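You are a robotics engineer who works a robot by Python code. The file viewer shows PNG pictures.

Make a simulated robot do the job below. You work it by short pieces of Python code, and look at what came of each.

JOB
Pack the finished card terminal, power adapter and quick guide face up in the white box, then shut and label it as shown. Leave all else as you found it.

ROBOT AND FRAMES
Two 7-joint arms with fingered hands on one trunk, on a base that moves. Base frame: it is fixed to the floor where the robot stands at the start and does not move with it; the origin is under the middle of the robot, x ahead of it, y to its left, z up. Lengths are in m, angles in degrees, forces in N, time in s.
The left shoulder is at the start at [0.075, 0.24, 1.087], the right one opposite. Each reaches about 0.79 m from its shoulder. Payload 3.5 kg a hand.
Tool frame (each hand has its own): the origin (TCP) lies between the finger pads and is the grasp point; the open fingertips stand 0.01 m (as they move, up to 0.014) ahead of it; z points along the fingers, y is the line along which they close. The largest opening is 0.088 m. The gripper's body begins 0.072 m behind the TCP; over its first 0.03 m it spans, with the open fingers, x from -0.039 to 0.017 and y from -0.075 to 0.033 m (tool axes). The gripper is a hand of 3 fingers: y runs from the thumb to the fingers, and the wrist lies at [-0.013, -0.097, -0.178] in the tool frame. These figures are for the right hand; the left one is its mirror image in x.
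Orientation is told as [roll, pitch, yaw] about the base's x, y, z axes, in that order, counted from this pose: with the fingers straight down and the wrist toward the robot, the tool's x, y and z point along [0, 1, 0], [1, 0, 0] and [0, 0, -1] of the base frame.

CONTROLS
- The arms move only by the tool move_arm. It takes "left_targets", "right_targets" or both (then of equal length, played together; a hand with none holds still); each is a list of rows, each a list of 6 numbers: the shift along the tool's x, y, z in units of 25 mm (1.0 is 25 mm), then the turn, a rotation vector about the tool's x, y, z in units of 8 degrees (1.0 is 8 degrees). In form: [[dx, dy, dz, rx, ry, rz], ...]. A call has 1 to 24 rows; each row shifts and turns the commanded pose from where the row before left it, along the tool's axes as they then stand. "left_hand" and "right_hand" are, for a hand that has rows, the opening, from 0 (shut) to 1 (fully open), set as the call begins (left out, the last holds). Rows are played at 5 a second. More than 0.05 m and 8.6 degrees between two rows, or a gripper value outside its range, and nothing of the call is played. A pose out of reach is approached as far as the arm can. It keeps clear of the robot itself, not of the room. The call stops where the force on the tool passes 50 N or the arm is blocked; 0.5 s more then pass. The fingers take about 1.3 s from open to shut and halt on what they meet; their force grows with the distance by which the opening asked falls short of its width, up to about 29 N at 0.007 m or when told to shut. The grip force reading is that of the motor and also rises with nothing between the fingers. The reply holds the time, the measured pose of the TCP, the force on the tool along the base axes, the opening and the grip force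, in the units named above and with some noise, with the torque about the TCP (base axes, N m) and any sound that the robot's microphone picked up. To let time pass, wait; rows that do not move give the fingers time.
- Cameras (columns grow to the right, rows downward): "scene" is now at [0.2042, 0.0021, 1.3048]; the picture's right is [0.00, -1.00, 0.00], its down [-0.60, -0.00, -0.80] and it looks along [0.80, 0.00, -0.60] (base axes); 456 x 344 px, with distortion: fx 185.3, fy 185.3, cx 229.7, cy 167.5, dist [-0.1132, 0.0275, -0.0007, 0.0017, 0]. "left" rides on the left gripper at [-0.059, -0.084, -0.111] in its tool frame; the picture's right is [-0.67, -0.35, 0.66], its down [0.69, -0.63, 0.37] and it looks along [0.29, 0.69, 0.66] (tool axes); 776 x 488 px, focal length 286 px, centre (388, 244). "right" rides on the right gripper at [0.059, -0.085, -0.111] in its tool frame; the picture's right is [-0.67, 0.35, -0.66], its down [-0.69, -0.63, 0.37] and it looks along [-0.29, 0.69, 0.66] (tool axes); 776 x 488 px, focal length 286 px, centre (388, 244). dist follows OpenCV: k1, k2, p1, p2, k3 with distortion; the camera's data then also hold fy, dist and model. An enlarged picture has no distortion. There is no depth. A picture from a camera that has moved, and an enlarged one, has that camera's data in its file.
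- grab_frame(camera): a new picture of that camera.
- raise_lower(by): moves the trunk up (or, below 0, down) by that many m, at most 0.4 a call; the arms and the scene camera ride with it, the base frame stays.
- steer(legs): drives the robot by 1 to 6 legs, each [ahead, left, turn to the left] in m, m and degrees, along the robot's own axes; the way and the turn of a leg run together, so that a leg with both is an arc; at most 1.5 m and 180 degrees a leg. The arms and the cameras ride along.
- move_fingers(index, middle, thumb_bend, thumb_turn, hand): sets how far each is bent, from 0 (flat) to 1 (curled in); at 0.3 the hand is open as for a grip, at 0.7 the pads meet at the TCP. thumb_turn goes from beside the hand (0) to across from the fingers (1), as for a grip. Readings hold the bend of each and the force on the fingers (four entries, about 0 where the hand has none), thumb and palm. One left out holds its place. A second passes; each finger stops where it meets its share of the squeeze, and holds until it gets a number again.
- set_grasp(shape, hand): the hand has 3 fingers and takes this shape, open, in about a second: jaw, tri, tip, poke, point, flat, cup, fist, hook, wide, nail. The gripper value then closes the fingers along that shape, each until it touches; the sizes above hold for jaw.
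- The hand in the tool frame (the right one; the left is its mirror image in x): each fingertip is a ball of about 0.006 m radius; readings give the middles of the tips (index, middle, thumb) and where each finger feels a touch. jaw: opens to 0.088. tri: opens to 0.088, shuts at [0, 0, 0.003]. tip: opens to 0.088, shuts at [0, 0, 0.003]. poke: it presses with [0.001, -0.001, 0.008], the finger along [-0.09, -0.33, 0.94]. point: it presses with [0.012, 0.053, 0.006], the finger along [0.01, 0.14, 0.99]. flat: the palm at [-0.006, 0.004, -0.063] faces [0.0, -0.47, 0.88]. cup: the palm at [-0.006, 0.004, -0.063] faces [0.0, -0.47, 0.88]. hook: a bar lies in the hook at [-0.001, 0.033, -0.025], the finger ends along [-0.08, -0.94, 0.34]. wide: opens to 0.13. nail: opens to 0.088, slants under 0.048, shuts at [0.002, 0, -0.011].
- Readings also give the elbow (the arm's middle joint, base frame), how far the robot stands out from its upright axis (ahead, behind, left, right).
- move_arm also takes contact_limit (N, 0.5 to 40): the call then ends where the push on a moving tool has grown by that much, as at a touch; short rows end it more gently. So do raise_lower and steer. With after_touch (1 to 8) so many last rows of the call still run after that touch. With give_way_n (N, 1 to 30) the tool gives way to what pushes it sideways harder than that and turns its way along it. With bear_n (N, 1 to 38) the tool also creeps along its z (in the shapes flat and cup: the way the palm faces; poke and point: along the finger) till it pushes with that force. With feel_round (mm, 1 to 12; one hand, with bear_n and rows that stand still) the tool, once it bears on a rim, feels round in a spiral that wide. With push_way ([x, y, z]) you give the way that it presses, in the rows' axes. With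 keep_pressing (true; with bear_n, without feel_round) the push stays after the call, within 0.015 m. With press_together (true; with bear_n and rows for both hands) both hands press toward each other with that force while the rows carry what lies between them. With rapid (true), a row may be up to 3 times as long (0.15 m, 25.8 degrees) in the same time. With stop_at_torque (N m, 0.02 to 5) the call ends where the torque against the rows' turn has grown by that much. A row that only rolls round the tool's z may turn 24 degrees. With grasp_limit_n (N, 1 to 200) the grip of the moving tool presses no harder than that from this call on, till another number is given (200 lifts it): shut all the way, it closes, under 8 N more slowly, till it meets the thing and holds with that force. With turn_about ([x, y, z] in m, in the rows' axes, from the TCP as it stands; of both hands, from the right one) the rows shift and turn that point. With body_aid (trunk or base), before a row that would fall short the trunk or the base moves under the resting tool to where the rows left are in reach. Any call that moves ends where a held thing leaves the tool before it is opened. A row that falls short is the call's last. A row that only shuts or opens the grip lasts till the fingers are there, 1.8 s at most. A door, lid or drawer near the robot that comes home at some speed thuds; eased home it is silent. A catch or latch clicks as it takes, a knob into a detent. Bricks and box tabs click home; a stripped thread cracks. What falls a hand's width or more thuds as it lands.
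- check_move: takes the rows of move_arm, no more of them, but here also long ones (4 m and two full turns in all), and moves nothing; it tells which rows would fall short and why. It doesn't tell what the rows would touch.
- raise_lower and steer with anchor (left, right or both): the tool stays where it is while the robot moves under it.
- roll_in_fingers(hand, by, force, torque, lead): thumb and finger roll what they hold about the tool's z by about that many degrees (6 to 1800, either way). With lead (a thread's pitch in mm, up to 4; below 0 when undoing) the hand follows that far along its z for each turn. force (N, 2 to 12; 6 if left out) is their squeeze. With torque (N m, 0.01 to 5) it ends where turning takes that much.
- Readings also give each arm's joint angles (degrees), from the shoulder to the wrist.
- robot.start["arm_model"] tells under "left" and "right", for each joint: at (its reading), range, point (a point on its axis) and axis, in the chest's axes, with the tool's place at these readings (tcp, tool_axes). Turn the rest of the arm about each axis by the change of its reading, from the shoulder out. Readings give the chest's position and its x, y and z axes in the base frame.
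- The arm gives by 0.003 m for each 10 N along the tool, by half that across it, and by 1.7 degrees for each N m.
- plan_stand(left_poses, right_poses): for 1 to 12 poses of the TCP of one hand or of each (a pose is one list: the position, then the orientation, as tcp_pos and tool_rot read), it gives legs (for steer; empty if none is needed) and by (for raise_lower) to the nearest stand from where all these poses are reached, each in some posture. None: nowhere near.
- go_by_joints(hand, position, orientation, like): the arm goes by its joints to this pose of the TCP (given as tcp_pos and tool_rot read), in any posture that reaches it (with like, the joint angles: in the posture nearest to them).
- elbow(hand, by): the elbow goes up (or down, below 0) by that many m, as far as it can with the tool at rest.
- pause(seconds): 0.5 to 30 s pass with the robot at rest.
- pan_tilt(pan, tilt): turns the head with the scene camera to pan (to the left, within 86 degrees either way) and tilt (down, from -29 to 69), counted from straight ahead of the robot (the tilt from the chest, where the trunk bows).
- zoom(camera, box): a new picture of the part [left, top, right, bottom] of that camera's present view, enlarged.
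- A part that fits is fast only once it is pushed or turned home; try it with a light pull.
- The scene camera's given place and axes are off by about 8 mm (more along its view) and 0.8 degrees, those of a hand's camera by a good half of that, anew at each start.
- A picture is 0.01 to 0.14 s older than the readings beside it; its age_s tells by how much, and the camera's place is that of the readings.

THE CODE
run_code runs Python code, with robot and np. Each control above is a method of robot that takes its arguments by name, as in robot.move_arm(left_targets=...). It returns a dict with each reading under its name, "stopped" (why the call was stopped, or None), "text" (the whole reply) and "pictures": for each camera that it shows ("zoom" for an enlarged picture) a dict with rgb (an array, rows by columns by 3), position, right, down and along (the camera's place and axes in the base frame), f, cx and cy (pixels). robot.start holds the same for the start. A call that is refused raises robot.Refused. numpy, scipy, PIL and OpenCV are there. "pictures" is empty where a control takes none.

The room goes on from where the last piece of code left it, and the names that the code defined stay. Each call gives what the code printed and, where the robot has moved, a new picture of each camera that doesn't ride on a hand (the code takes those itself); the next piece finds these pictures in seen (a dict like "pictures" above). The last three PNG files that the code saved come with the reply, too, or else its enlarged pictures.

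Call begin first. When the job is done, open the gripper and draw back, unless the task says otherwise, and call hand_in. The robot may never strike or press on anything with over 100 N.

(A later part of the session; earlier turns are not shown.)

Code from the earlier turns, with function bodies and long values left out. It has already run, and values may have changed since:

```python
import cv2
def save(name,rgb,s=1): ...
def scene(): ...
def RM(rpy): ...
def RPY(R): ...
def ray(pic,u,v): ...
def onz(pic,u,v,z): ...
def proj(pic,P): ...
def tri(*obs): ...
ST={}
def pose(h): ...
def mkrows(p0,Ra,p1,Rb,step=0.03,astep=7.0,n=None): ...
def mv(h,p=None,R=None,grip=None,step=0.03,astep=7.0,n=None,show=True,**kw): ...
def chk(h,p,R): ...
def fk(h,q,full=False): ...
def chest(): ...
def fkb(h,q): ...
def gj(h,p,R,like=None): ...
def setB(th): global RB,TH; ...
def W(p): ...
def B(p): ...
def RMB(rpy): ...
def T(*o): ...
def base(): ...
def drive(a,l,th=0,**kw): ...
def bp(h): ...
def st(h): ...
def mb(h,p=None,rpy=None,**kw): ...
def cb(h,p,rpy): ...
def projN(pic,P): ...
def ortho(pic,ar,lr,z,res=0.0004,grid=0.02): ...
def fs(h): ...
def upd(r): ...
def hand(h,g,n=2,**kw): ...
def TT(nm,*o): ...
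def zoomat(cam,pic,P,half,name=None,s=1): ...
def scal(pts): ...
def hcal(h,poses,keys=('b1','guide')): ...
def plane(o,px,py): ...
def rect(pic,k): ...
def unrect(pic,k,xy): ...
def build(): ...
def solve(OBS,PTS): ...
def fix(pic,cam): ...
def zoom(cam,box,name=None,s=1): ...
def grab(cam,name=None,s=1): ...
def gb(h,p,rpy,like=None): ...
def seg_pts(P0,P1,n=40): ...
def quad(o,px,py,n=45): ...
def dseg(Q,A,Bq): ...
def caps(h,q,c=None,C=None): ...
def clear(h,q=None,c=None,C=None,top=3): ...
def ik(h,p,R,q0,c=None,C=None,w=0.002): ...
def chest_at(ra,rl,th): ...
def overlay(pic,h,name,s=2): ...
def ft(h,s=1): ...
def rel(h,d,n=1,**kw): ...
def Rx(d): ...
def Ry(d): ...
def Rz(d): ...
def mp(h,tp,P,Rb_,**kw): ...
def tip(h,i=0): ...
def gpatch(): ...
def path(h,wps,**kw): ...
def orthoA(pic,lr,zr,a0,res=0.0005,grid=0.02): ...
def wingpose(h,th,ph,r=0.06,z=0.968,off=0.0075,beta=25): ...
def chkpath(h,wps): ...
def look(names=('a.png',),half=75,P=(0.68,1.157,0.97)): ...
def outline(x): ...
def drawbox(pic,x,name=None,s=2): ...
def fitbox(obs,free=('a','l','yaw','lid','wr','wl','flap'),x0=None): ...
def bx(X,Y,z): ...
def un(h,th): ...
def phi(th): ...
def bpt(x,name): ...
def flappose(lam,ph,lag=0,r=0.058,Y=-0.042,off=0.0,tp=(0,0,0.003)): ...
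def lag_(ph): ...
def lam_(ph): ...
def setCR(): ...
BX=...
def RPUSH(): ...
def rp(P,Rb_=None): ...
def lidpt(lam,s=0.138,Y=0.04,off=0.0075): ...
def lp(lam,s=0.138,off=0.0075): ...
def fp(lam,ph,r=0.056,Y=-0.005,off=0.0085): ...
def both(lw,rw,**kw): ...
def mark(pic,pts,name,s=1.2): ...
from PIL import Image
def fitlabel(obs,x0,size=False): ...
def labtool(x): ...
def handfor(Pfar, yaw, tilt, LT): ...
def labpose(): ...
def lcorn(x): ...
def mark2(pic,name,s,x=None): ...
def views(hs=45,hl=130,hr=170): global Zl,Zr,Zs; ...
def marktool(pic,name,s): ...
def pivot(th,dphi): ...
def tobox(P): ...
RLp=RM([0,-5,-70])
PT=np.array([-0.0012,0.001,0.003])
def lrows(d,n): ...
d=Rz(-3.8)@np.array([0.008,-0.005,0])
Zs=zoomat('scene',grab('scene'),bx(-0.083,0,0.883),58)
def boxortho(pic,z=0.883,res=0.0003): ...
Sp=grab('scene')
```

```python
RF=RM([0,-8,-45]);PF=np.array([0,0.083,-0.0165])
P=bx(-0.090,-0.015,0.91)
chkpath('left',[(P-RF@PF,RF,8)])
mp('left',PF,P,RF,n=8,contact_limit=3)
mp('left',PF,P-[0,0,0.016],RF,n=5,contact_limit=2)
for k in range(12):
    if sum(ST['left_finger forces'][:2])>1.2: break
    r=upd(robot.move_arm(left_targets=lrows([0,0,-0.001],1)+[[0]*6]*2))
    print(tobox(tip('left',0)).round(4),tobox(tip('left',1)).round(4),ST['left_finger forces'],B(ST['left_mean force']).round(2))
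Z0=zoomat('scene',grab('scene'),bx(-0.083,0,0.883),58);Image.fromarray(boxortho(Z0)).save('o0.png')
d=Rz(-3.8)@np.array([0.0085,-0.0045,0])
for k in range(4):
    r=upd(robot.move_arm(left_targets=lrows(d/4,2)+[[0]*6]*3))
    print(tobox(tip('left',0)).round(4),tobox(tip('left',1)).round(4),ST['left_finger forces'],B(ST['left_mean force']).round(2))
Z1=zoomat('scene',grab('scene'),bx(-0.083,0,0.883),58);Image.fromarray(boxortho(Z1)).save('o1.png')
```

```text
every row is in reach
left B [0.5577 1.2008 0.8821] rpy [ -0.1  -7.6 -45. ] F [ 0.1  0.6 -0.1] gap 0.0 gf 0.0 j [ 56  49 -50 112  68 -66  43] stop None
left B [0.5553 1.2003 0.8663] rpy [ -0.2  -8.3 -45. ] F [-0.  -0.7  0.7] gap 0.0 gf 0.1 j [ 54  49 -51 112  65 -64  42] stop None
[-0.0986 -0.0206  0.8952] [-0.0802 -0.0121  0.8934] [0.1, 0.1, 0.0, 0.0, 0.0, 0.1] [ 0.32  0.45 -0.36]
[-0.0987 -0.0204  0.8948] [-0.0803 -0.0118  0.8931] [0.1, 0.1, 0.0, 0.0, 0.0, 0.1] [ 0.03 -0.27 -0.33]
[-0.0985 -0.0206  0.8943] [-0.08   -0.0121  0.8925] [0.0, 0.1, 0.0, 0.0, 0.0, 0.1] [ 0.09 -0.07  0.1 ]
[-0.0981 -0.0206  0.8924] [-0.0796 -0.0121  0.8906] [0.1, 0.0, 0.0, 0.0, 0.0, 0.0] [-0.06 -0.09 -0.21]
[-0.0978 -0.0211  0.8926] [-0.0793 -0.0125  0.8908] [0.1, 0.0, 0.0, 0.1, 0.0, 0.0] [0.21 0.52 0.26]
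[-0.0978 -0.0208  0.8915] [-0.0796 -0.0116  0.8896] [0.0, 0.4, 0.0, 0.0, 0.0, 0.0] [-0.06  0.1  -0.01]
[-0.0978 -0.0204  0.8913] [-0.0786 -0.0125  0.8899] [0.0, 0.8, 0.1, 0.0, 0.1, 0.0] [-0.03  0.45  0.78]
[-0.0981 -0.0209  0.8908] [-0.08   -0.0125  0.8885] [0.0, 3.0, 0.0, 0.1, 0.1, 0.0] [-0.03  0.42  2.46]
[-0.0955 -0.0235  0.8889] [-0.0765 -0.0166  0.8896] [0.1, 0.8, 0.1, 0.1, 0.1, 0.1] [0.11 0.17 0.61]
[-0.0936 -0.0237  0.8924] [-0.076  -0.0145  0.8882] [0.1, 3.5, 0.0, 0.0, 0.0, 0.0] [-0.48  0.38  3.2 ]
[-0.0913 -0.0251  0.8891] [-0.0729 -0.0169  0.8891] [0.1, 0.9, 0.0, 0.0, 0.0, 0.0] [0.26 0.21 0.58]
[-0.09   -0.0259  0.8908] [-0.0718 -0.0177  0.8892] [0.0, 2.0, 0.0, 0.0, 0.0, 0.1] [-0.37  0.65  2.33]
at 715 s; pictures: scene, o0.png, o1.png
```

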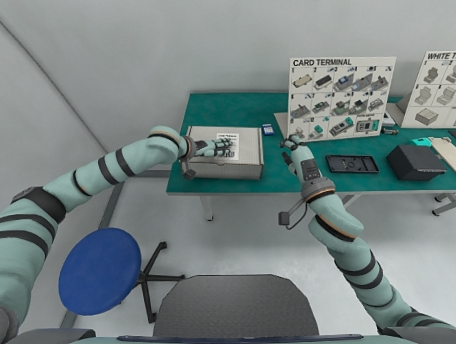

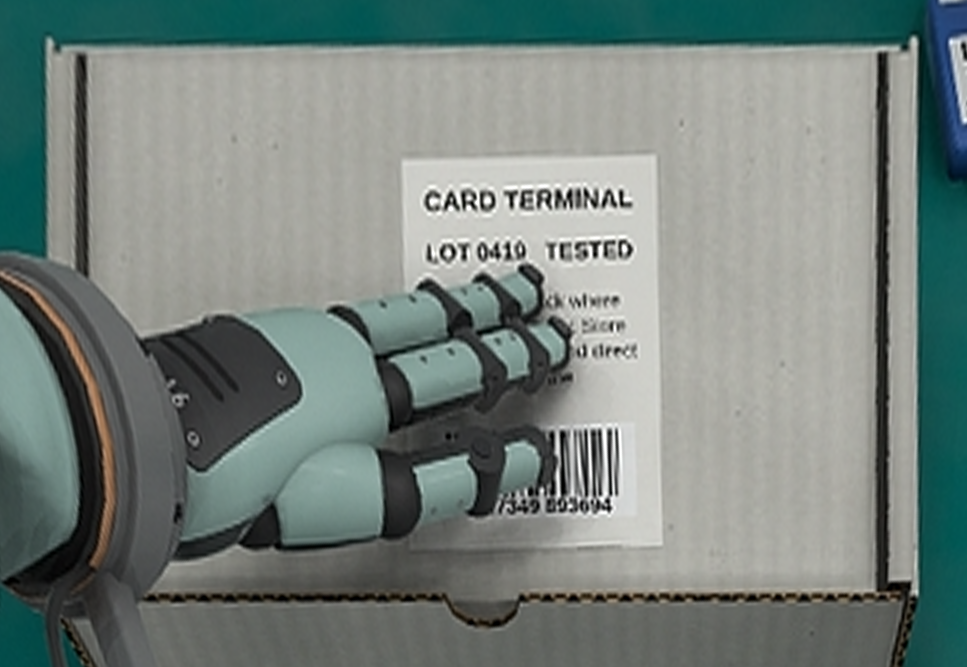

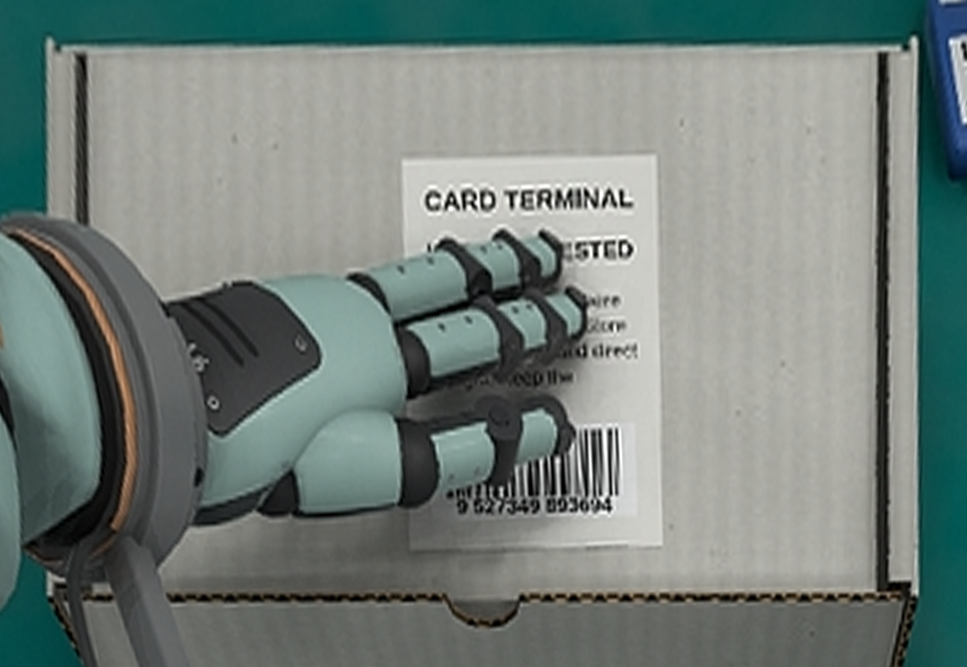

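```python
rel('left',[0,0,0.04],n=5)
mb('left',[0.55,1.18,0.97],RM([0,-5,-45]),n=5)
upd(robot.set_grasp(shape='poke',hand='left'));upd(robot.pause(seconds=0.5));fs('left')
RLe=RM([0,-12,-25])
P=bx(-0.157,-0.017,0.905)
chkpath('left',[(P-RLe@PT,RLe,8)])
mp('left',PT,P,RLe,n=8,contact_limit=3)
mp('left',PT,P-[0,0,0.012],RLe,n=4,contact_limit=2)
for k in range(12):
    if ST['left_finger forces'][0]>1.2: break
    r=upd(robot.move_arm(left_targets=lrows([0,0,-0.001],1)+[[0]*6]*2))
    print(tobox(tip('left',0)).round(4),ST['left_finger forces'],B(ST['left_mean force']).round(2))
Zl=zoomat('left',grab('left'),bx(-0.15,-0.017,0.883),90,'zl.png',1.2)
Zr=zoomat('right',grab('right'),bx(-0.15,-0.017,0.883),70,'zr.png',1.2)
```

```text
left B [0.5666 1.1945 0.8984] rpy [ -0.1  -8.4 -45. ] F [ 0.1 -0.9  0.3] gap 0.0 gf 0.1 j [ 58  49 -50 111  70 -67  43] stop None
left B [0.5497 1.1793 0.9697] rpy [  0.2  -4.8 -44.9] F [ 0.3 -0.2  0.5] gap 0.0 gf 0.0 j [ 70  50 -50 115  83 -79  53] stop None
 touch None ff [0.1, 0.0, 0.1, 0.0, 0.0, 0.0] tips [[-0.0022, 0.0009, 0.0028], [0.0069, -0.003, -0.0393], [-0.006, -0.0018, -0.0337]] bend [0.7, 0.93, 1.0, 0.99] tq [-0.01, -0.01, -0.01]
every row is in reach
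left B [0.5457 1.1484 0.9079] rpy [  0.1 -11.8 -25.5] F [-1.2  0.2  0.1] gap 0.0 gf 0.0 j [ 62  40 -56 118  53 -90  84] stop None
left B [0.5456 1.1481 0.8965] rpy [  0.2 -12.1 -25.1] F [-0.3  0.2 -0.5] gap 0.0 gf 0.1 j [ 60  39 -57 118  50 -89  85] stop None
[-0.1585 -0.0175  0.8932] [0.0, 0.1, 0.1, 0.1, 0.0, 0.0] [ 0.43  0.13 -0.1 ]
[-0.159  -0.017   0.8909] [0.0, 0.1, 0.0, 0.0, 0.1, 0.0] [-0.11  0.21  0.38]
[-0.1591 -0.0164  0.8901] [0.0, 0.0, 0.0, 0.0, 0.0, 0.0] [ 0.56 -0.04  0.03]
[-0.1592 -0.0163  0.8881] [0.1, 0.1, 0.0, 0.1, 0.0, 0.0] [-0.3   0.52  0.3 ]
[-0.1599 -0.0174  0.8882] [0.0, 0.0, 0.0, 0.0, 0.0, 0.0] [-0.13 -0.14  0.25]
[-0.1588 -0.0181  0.8868] [3.2, 0.0, 0.1, 0.0, 0.2, 0.0] [-0.15  0.19  2.94]
at 728 s; pictures: scene, zl.png, zr.png
```

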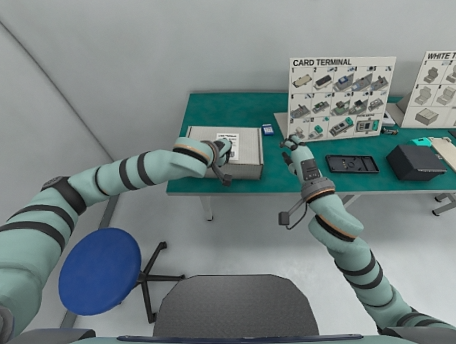

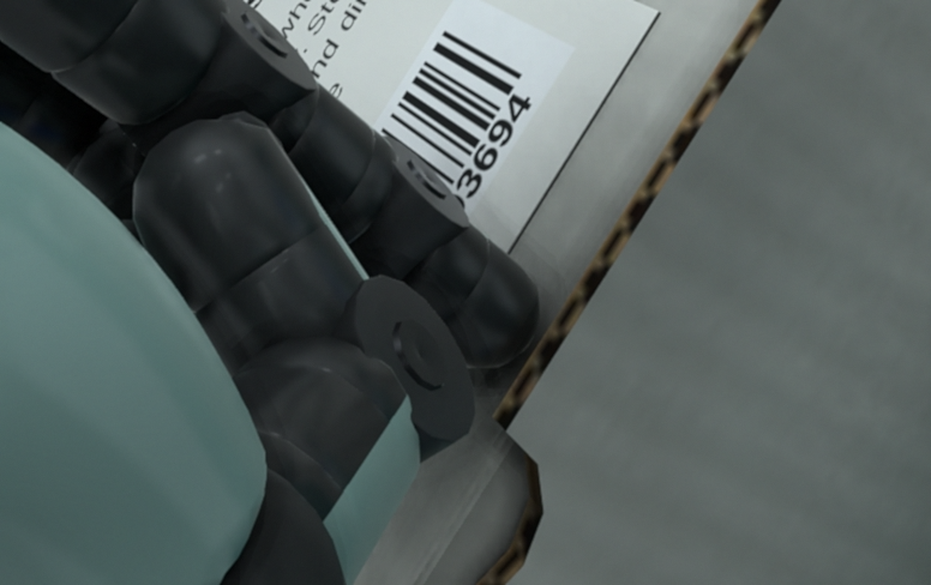

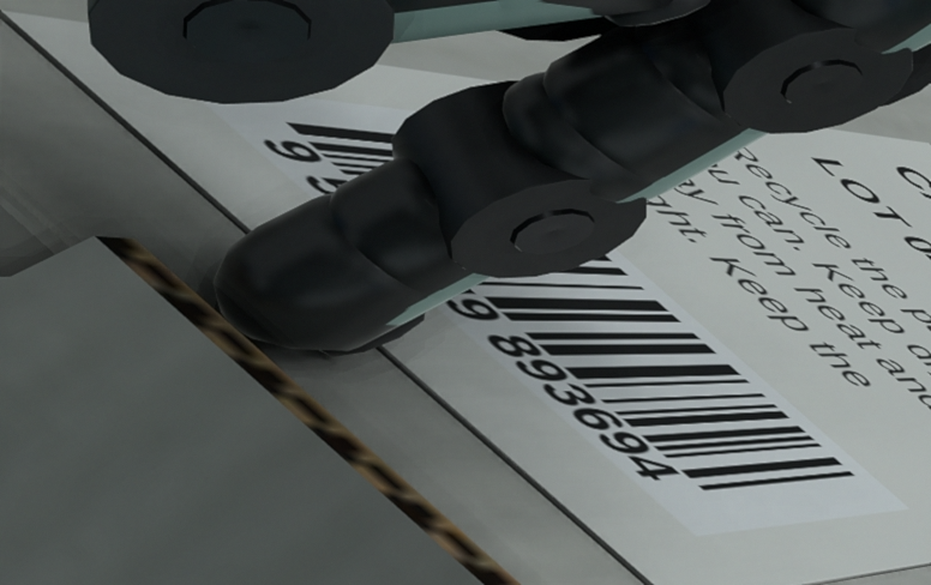

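```python
d=Rz(-3.8)@np.array([0.002,0,0])
for k in range(6):
    r=upd(robot.move_arm(left_targets=lrows(d,2)+[[0]*6]*3))
    F=B(ST['left_mean force'])
    print(tobox(tip('left',0)).round(4),ST['left_finger forces'],F.round(2),ST.get('left_touch'))
    if F[0]<-3: break
Zr2=zoomat('right',grab('right'),bx(-0.15,-0.017,0.883),70,'zr.png',1.2)
Z1=zoomat('scene',grab('scene'),bx(-0.083,0,0.883),58);Image.fromarray(boxortho(Z1)).save('o1.png')
```

```text
[-0.1574 -0.0181  0.8881] [3.1, 0.0, 0.0, 0.0, 0.1, 0.0] [-0.37  0.35  2.69] [[-0.0038, 0.0025, 0.0092], None, None]
[-0.157  -0.0167  0.8867] [1.3, 0.0, 0.0, 0.0, 0.0, 0.0] [-0.08 -0.11  1.08] [[-0.0059, 0.0001, 0.0087], None, None]
[-0.153  -0.0177  0.8884] [2.5, 0.0, 0.0, 0.0, 0.0, 0.1] [-1.47 -0.12  1.92] [[-0.0017, 0.0038, 0.0095], None, None]
[-0.1489 -0.0178  0.8877] [4.6, 0.0, 0.0, 0.0, 0.0, 0.0] [-1.7   0.32  3.71] [[-0.0039, 0.0036, 0.0093], None, None]
[-0.1482 -0.018   0.8894] [4.2, 0.0, 0.0, 0.0, 0.0, 0.0] [-1.1  -0.01  4.43] [[-0.0034, 0.0044, 0.0098], None, None]
[-0.1486 -0.0186  0.8877] [4.5, 0.0, 0.0, 0.1, 0.0, 0.0] [-0.29 -1.16  4.89] [[-0.0041, 0.0038, 0.0074], None, None]
at 736 s; pictures: scene, zr.png, o1.png
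```

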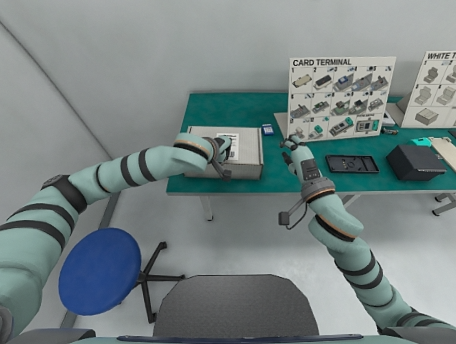

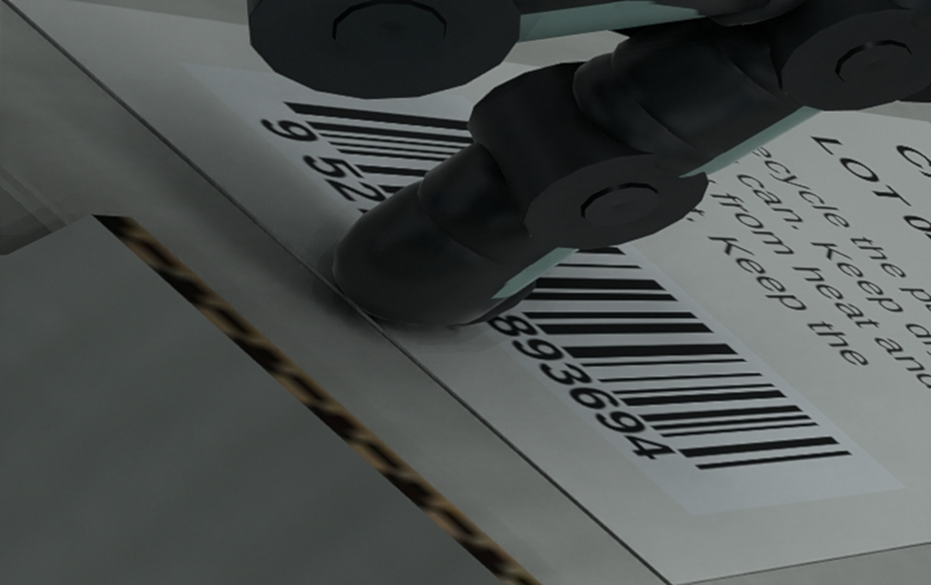

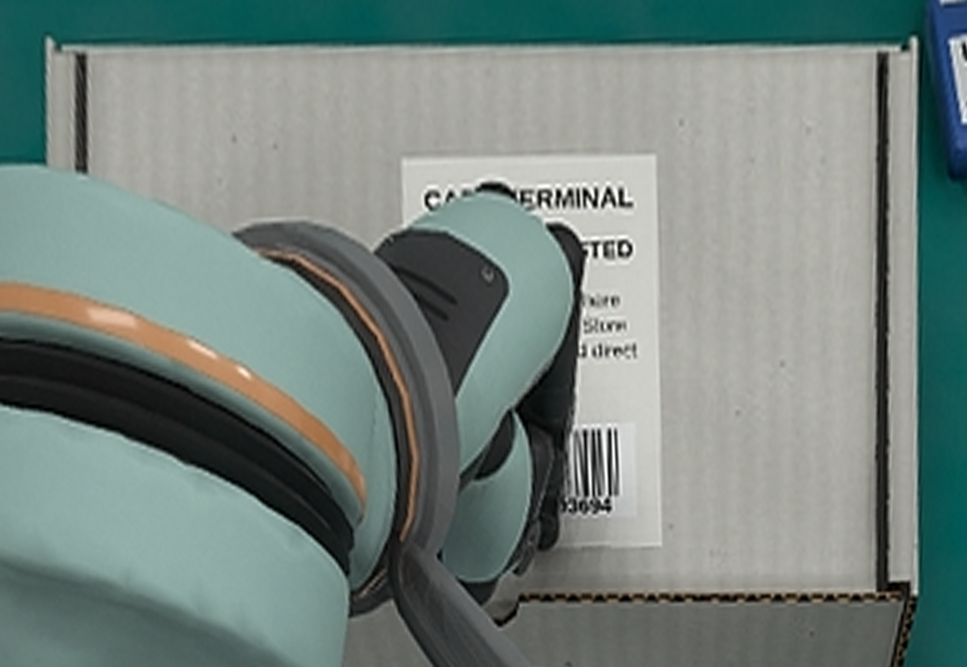

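```python
rel('left',[0,0,0.02],n=4)
RLq=RM([0,-17,-55])
dn=lambda:[float(v) for v in pose('left')[1].T@np.array([0,0,-1.])]
def pressat(X,Y,Fn=9):
    P=bx(X,Y,0.903)
    mp('left',PT,P,RLq,step=0.02,show=False)
    mp('left',PT,P-[0,0,0.016],RLq,n=4,contact_limit=2,show=False)
    r=upd(robot.move_arm(left_targets=[[0]*6]*9,bear_n=Fn,push_way=dn()))
    print((X,Y),tobox(tip('left',0)).round(4),ST['left_finger forces'][:2],B(ST['left_mean force']).round(1),r['stopped'],[l for l in r['text'].split('\n') if any(w in l for w in('sound','heard','click','microph'))])
    p,Rt=pose('left');mb('left',B(p)+[0,0,0.016],RLq,n=3,show=False)
pressat(-0.0915,-0.015)
pressat(-0.125,-0.015)
pressat(-0.058,-0.015)
Z1=zoomat('scene',grab('scene'),bx(-0.083,0,0.883),58);Image.fromarray(boxortho(Z1)).save('o1.png')
Zr2=zoomat('right',grab('right'),bx(-0.1,-0.017,0.883),130,'zr.png',1.2)
```

```text
left B [0.5588 1.1487 0.908 ] rpy [  0.1 -12.2 -25. ] F [0.3 0.5 0.5] gap 0.0 gf 0.0 j [ 62  39 -56 116  53 -88  83] stop None
(-0.0915, -0.015) [-0.093  -0.0137  0.888 ] [9.8, 0.0] [0.4 1.5 8.4] None []
(-0.125, -0.015) [-0.1264 -0.0159  0.8882] [8.9, 0.0] [0.4 0.8 8.5] None []
(-0.058, -0.015) [-0.0612 -0.015   0.8908] [8.9, 0.0] [1.  0.7 8.2] None []
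at 754 s; pictures: scene, o1.png, zr.png
```

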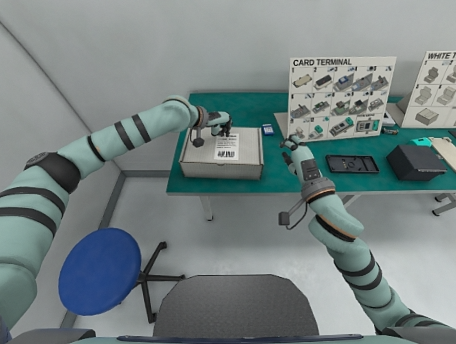

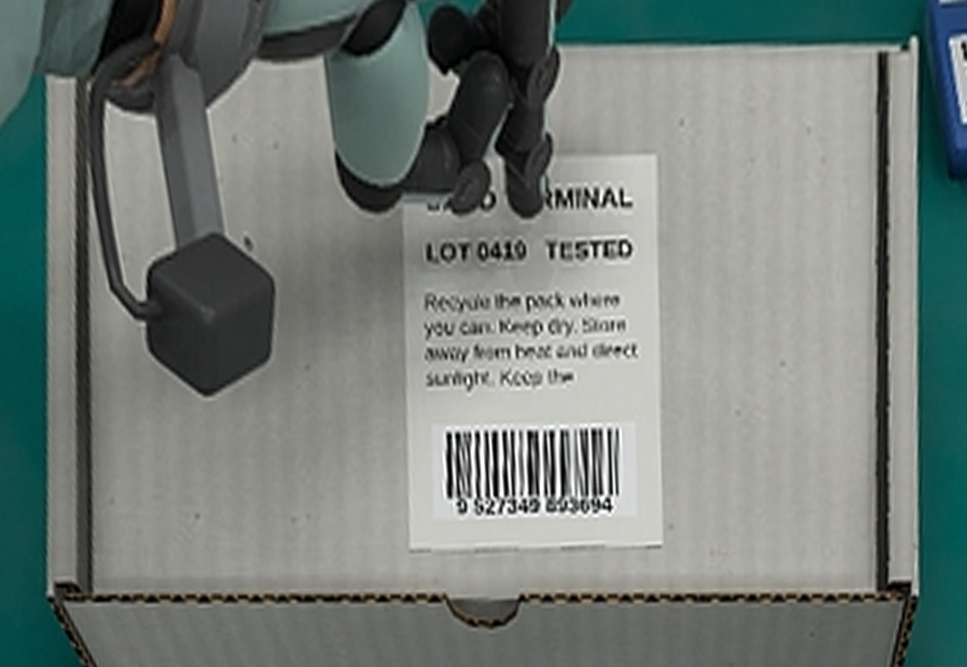

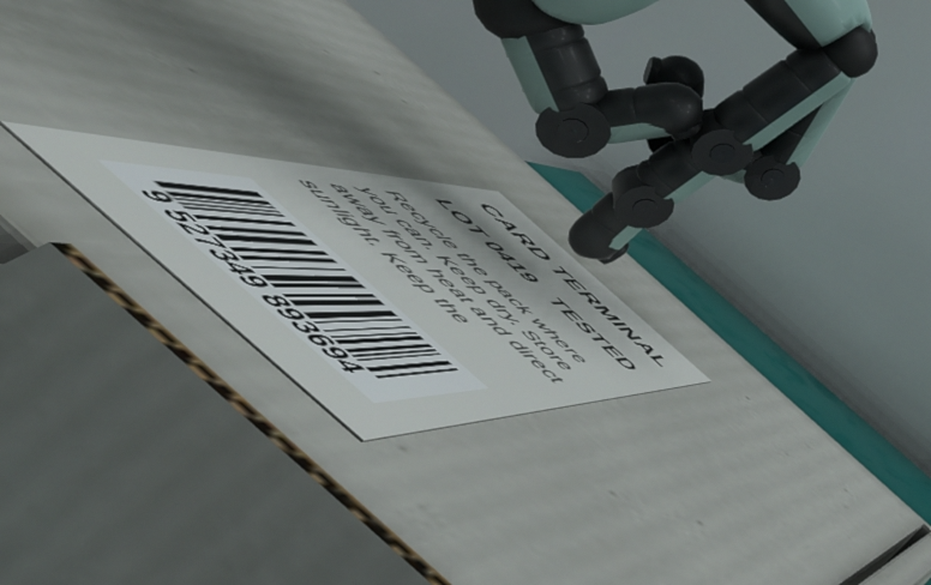

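```python
for X,Y in((-0.045,0.010),(-0.044,-0.040),(-0.0915,-0.041),(-0.137,-0.042),(-0.138,0.009),(-0.0915,0.010)):
    pressat(X,Y)
for Y in(0.007,-0.015,-0.037):
    P=bx(-0.044,Y,0.903)
    mp('left',PT,P,RLq,step=0.02,show=False)
    mp('left',PT,P-[0,0,0.016],RLq,n=4,contact_limit=2,show=False)
    r=upd(robot.move_arm(left_targets=[[0]*6]*3+lrows(Rz(-3.8)@np.array([-0.094,0,0]),18)+[[0]*6]*2,bear_n=5,push_way=dn()))
    print(Y,tobox(tip('left',0)).round(4),ST['left_finger forces'][:2],B(ST['left_mean force']).round(1),r['stopped'])
    p,Rt=pose('left');mb('left',B(p)+[0,0,0.018],RLq,n=3,show=False)
mb('left',[0.62,1.25,0.98],RLp,n=8)
Z1=zoomat('scene',grab('scene'),bx(-0.083,0,0.883),58,'zs.png',2);Image.fromarray(boxortho(Z1)).save('o1.png')
Zr2=zoomat('right',grab('right'),bx(-0.1,0,0.86),200,'zr.png',1.2)
```

```text
(-0.045, 0.01) [-0.046   0.0098  0.8909] [9.9, 0.1] [-0.   1.2  8.7] None []
(-0.044, -0.04) [-0.0464 -0.0381  0.8906] [10.0, 0.1] [-0.8  1.5  8.2] None []
(-0.0915, -0.041) [-0.0936 -0.0432  0.8893] [6.8, 0.0] [-0.2 -0.5  8.3] None []
(-0.137, -0.042) [-0.1397 -0.0419  0.8875] [8.3, 0.0] [0.1 1.5 8.1] None []
(-0.138, 0.009) [-0.1399  0.0087  0.8872] [10.0, 0.0] [-0.9  0.3  8.1] None []
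(-0.0915, 0.01) [-0.0925  0.0115  0.888 ] [9.5, 0.0] [-0.5  1.9  8.2] None []
0.007 [-0.1398  0.0074  0.8877] [5.7, 0.0] [0.8 0.1 4.3] None
-0.015 [-0.1405 -0.0139  0.8877] [5.9, 0.0] [1.3 0.3 5. ] None
-0.037 [-0.1416 -0.0356  0.8865] [3.9, 0.0] [1.1 0.4 3.7] None
left B [0.6183 1.2487 0.9792] rpy [ -0.3  -5.1 -70.1] F [ 0.1  0.9 -0.2] gap 0.0 gf 0.0 j [ 76  56 -55  88 122 -70  -9] stop None
at 816 s; pictures: scene, zs.png, o1.png, zr.png
```

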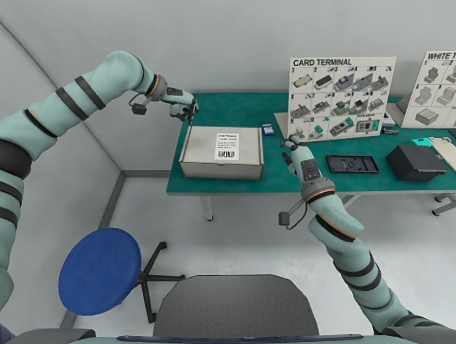

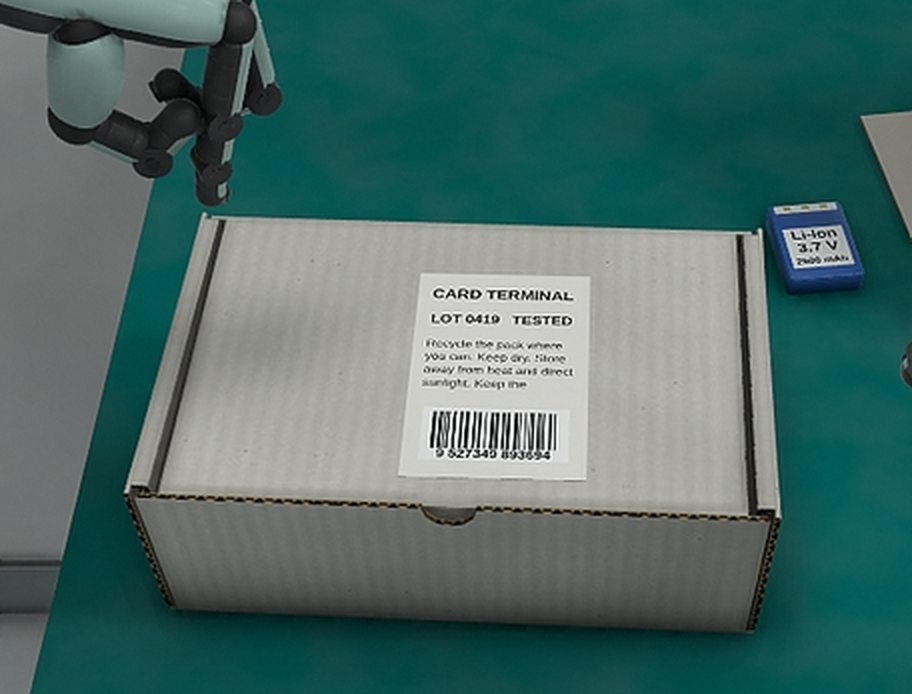

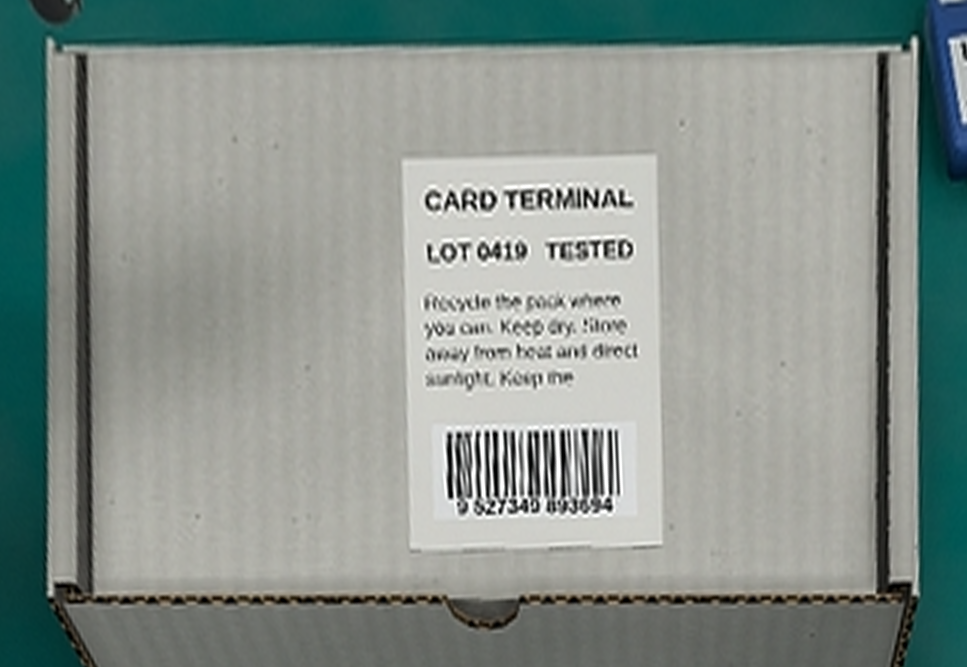

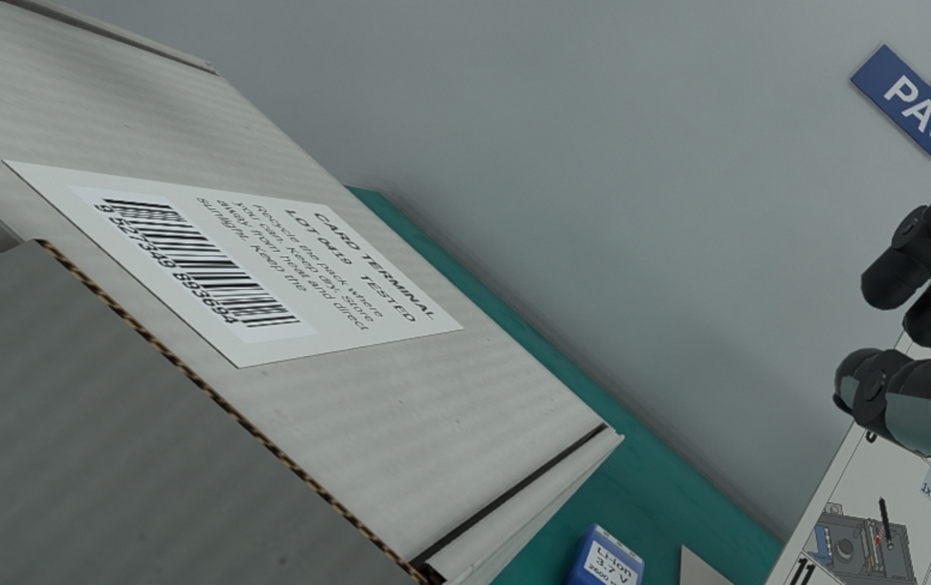

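```python
mb('left',[0.52,1.34,1.03],RM([0,-5,-40]),n=10)
upd(robot.set_grasp(shape='jaw',hand='left'))
hand('left',1.0,3,grasp_limit_n=200)
hand('right',1.0,5,grasp_limit_n=200)
drive(-0.12,1.05,0)
upd(robot.raise_lower(by=0.05))
upd(robot.pause(seconds=5))
upd(robot.pan_tilt(pan=-15,tilt=33))
Sp=grab('scene','s.png',2)
zoomat('scene',Sp,bx(-0.083,0,0.86),45,'zs.png',2)
zoomat('scene',Sp,[0.62,0.55,0.85],75,'zd.png',2)
st('left');st('right')
```

```text
left B [0.5219 1.3401 1.0302] rpy [  0.1  -4.9 -40. ] F [-0.2 -0.1 -0.1] gap 0.0 gf 0.1 j [ 73  89 -53 124 104 -60  35] stop None
left B [0.5216 1.34   1.0303] rpy [  0.1  -4.8 -40.1] F [ 0.8 -0.4  0.4] gap 0.0824 gf 0.0 j [ 73  89 -53 124 104 -60  35] stop None
 touch None ff [0.0, 0.0, 0.1, 0.0, 0.1, 0.0] tips [[-0.0048, 0.0492, 0.0023], [0.0089, 0.0499, 0.0033], [0.0003, -0.0502, 0.0007]] bend [0.3, 0.3, 0.35, 0.97] tq [-0.03, 0.03, 0.0]
right B [0.4943 1.0042 0.9929] rpy [ -1.6 -58.   13.7] F [0.1 0.3 0.7] gap 0.0852 gf 0.1 j [  6  22 -25 144 -12 -52  49] stop None
 touch None ff [0.1, 0.0, 0.0, 0.0, 0.0, 0.0] tips [[0.0044, 0.0487, 0.0021], [-0.0091, 0.0501, 0.0034], [0.0, -0.0497, 0.0008]] bend [0.32, 0.3, 0.3, 0.97] tq [-0.01, -0.02, 0.01]
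base (array([-0.1247,  1.0447]), -0.1999999999999993) None
left B [0.3467 1.2573 1.0806] rpy [ -0.1  -4.8 -40.3] F [-0.1 -0.9  0.4] gap 0.0824 gf 0.0 j [ 66  83 -48 120 104 -64  34] stop None
right B [0.3199 0.9214 1.0418] rpy [ -1.8 -57.9  13.7] F [ 0.3 -0.1  0. ] gap 0.0852 gf 0.1 j [  0   8 -18 140   1 -44  24] stop None
at 832 s; pictures: scene, s.png, zs.png, zd.png
```

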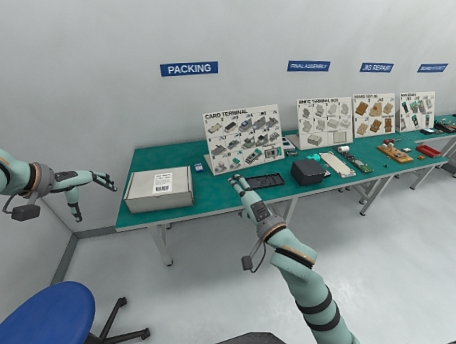

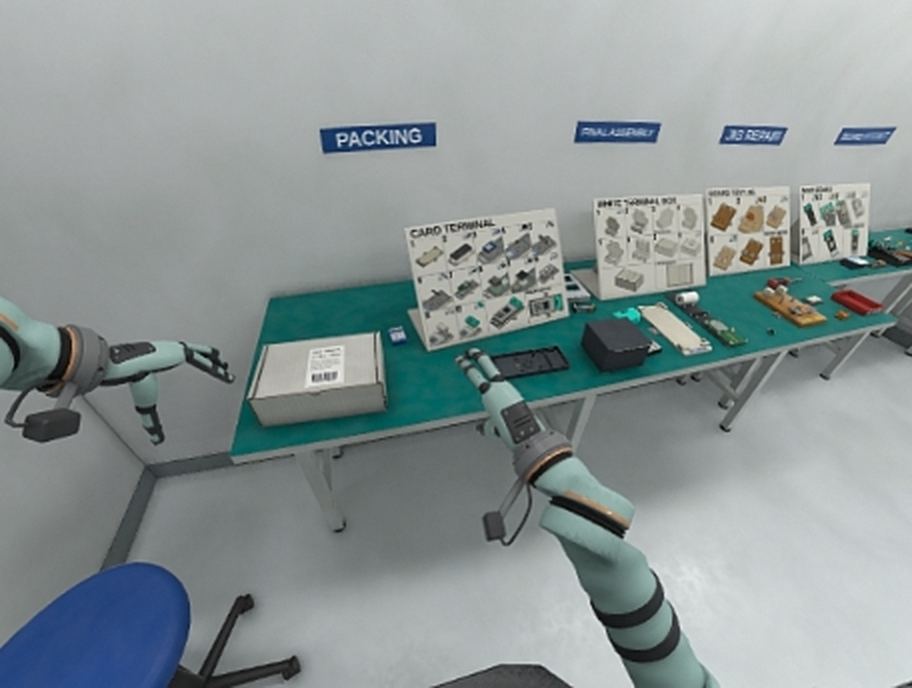

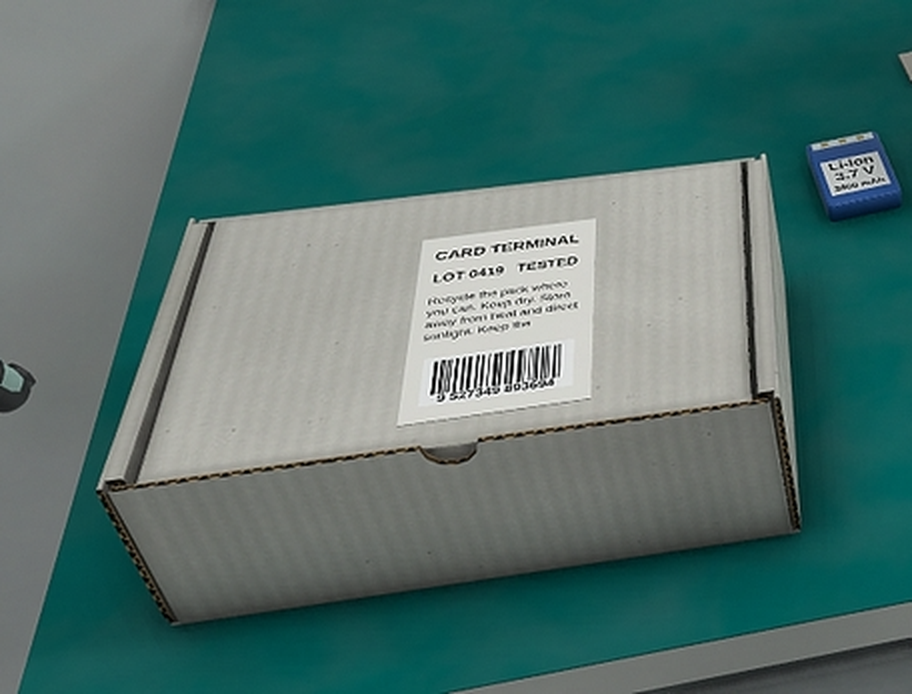

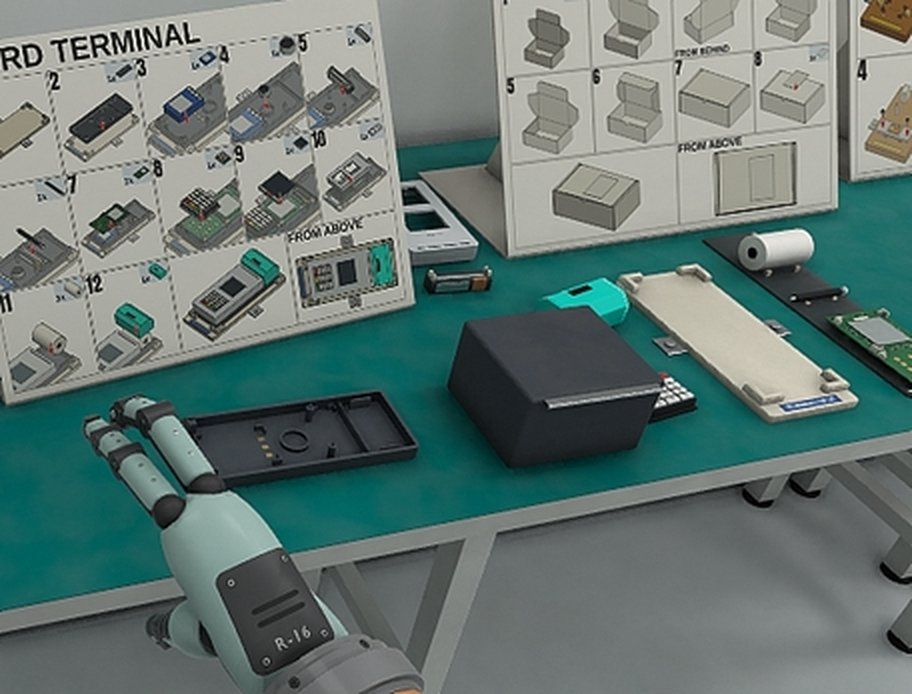

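Request:
hand_in()

```text
Handed in.
```

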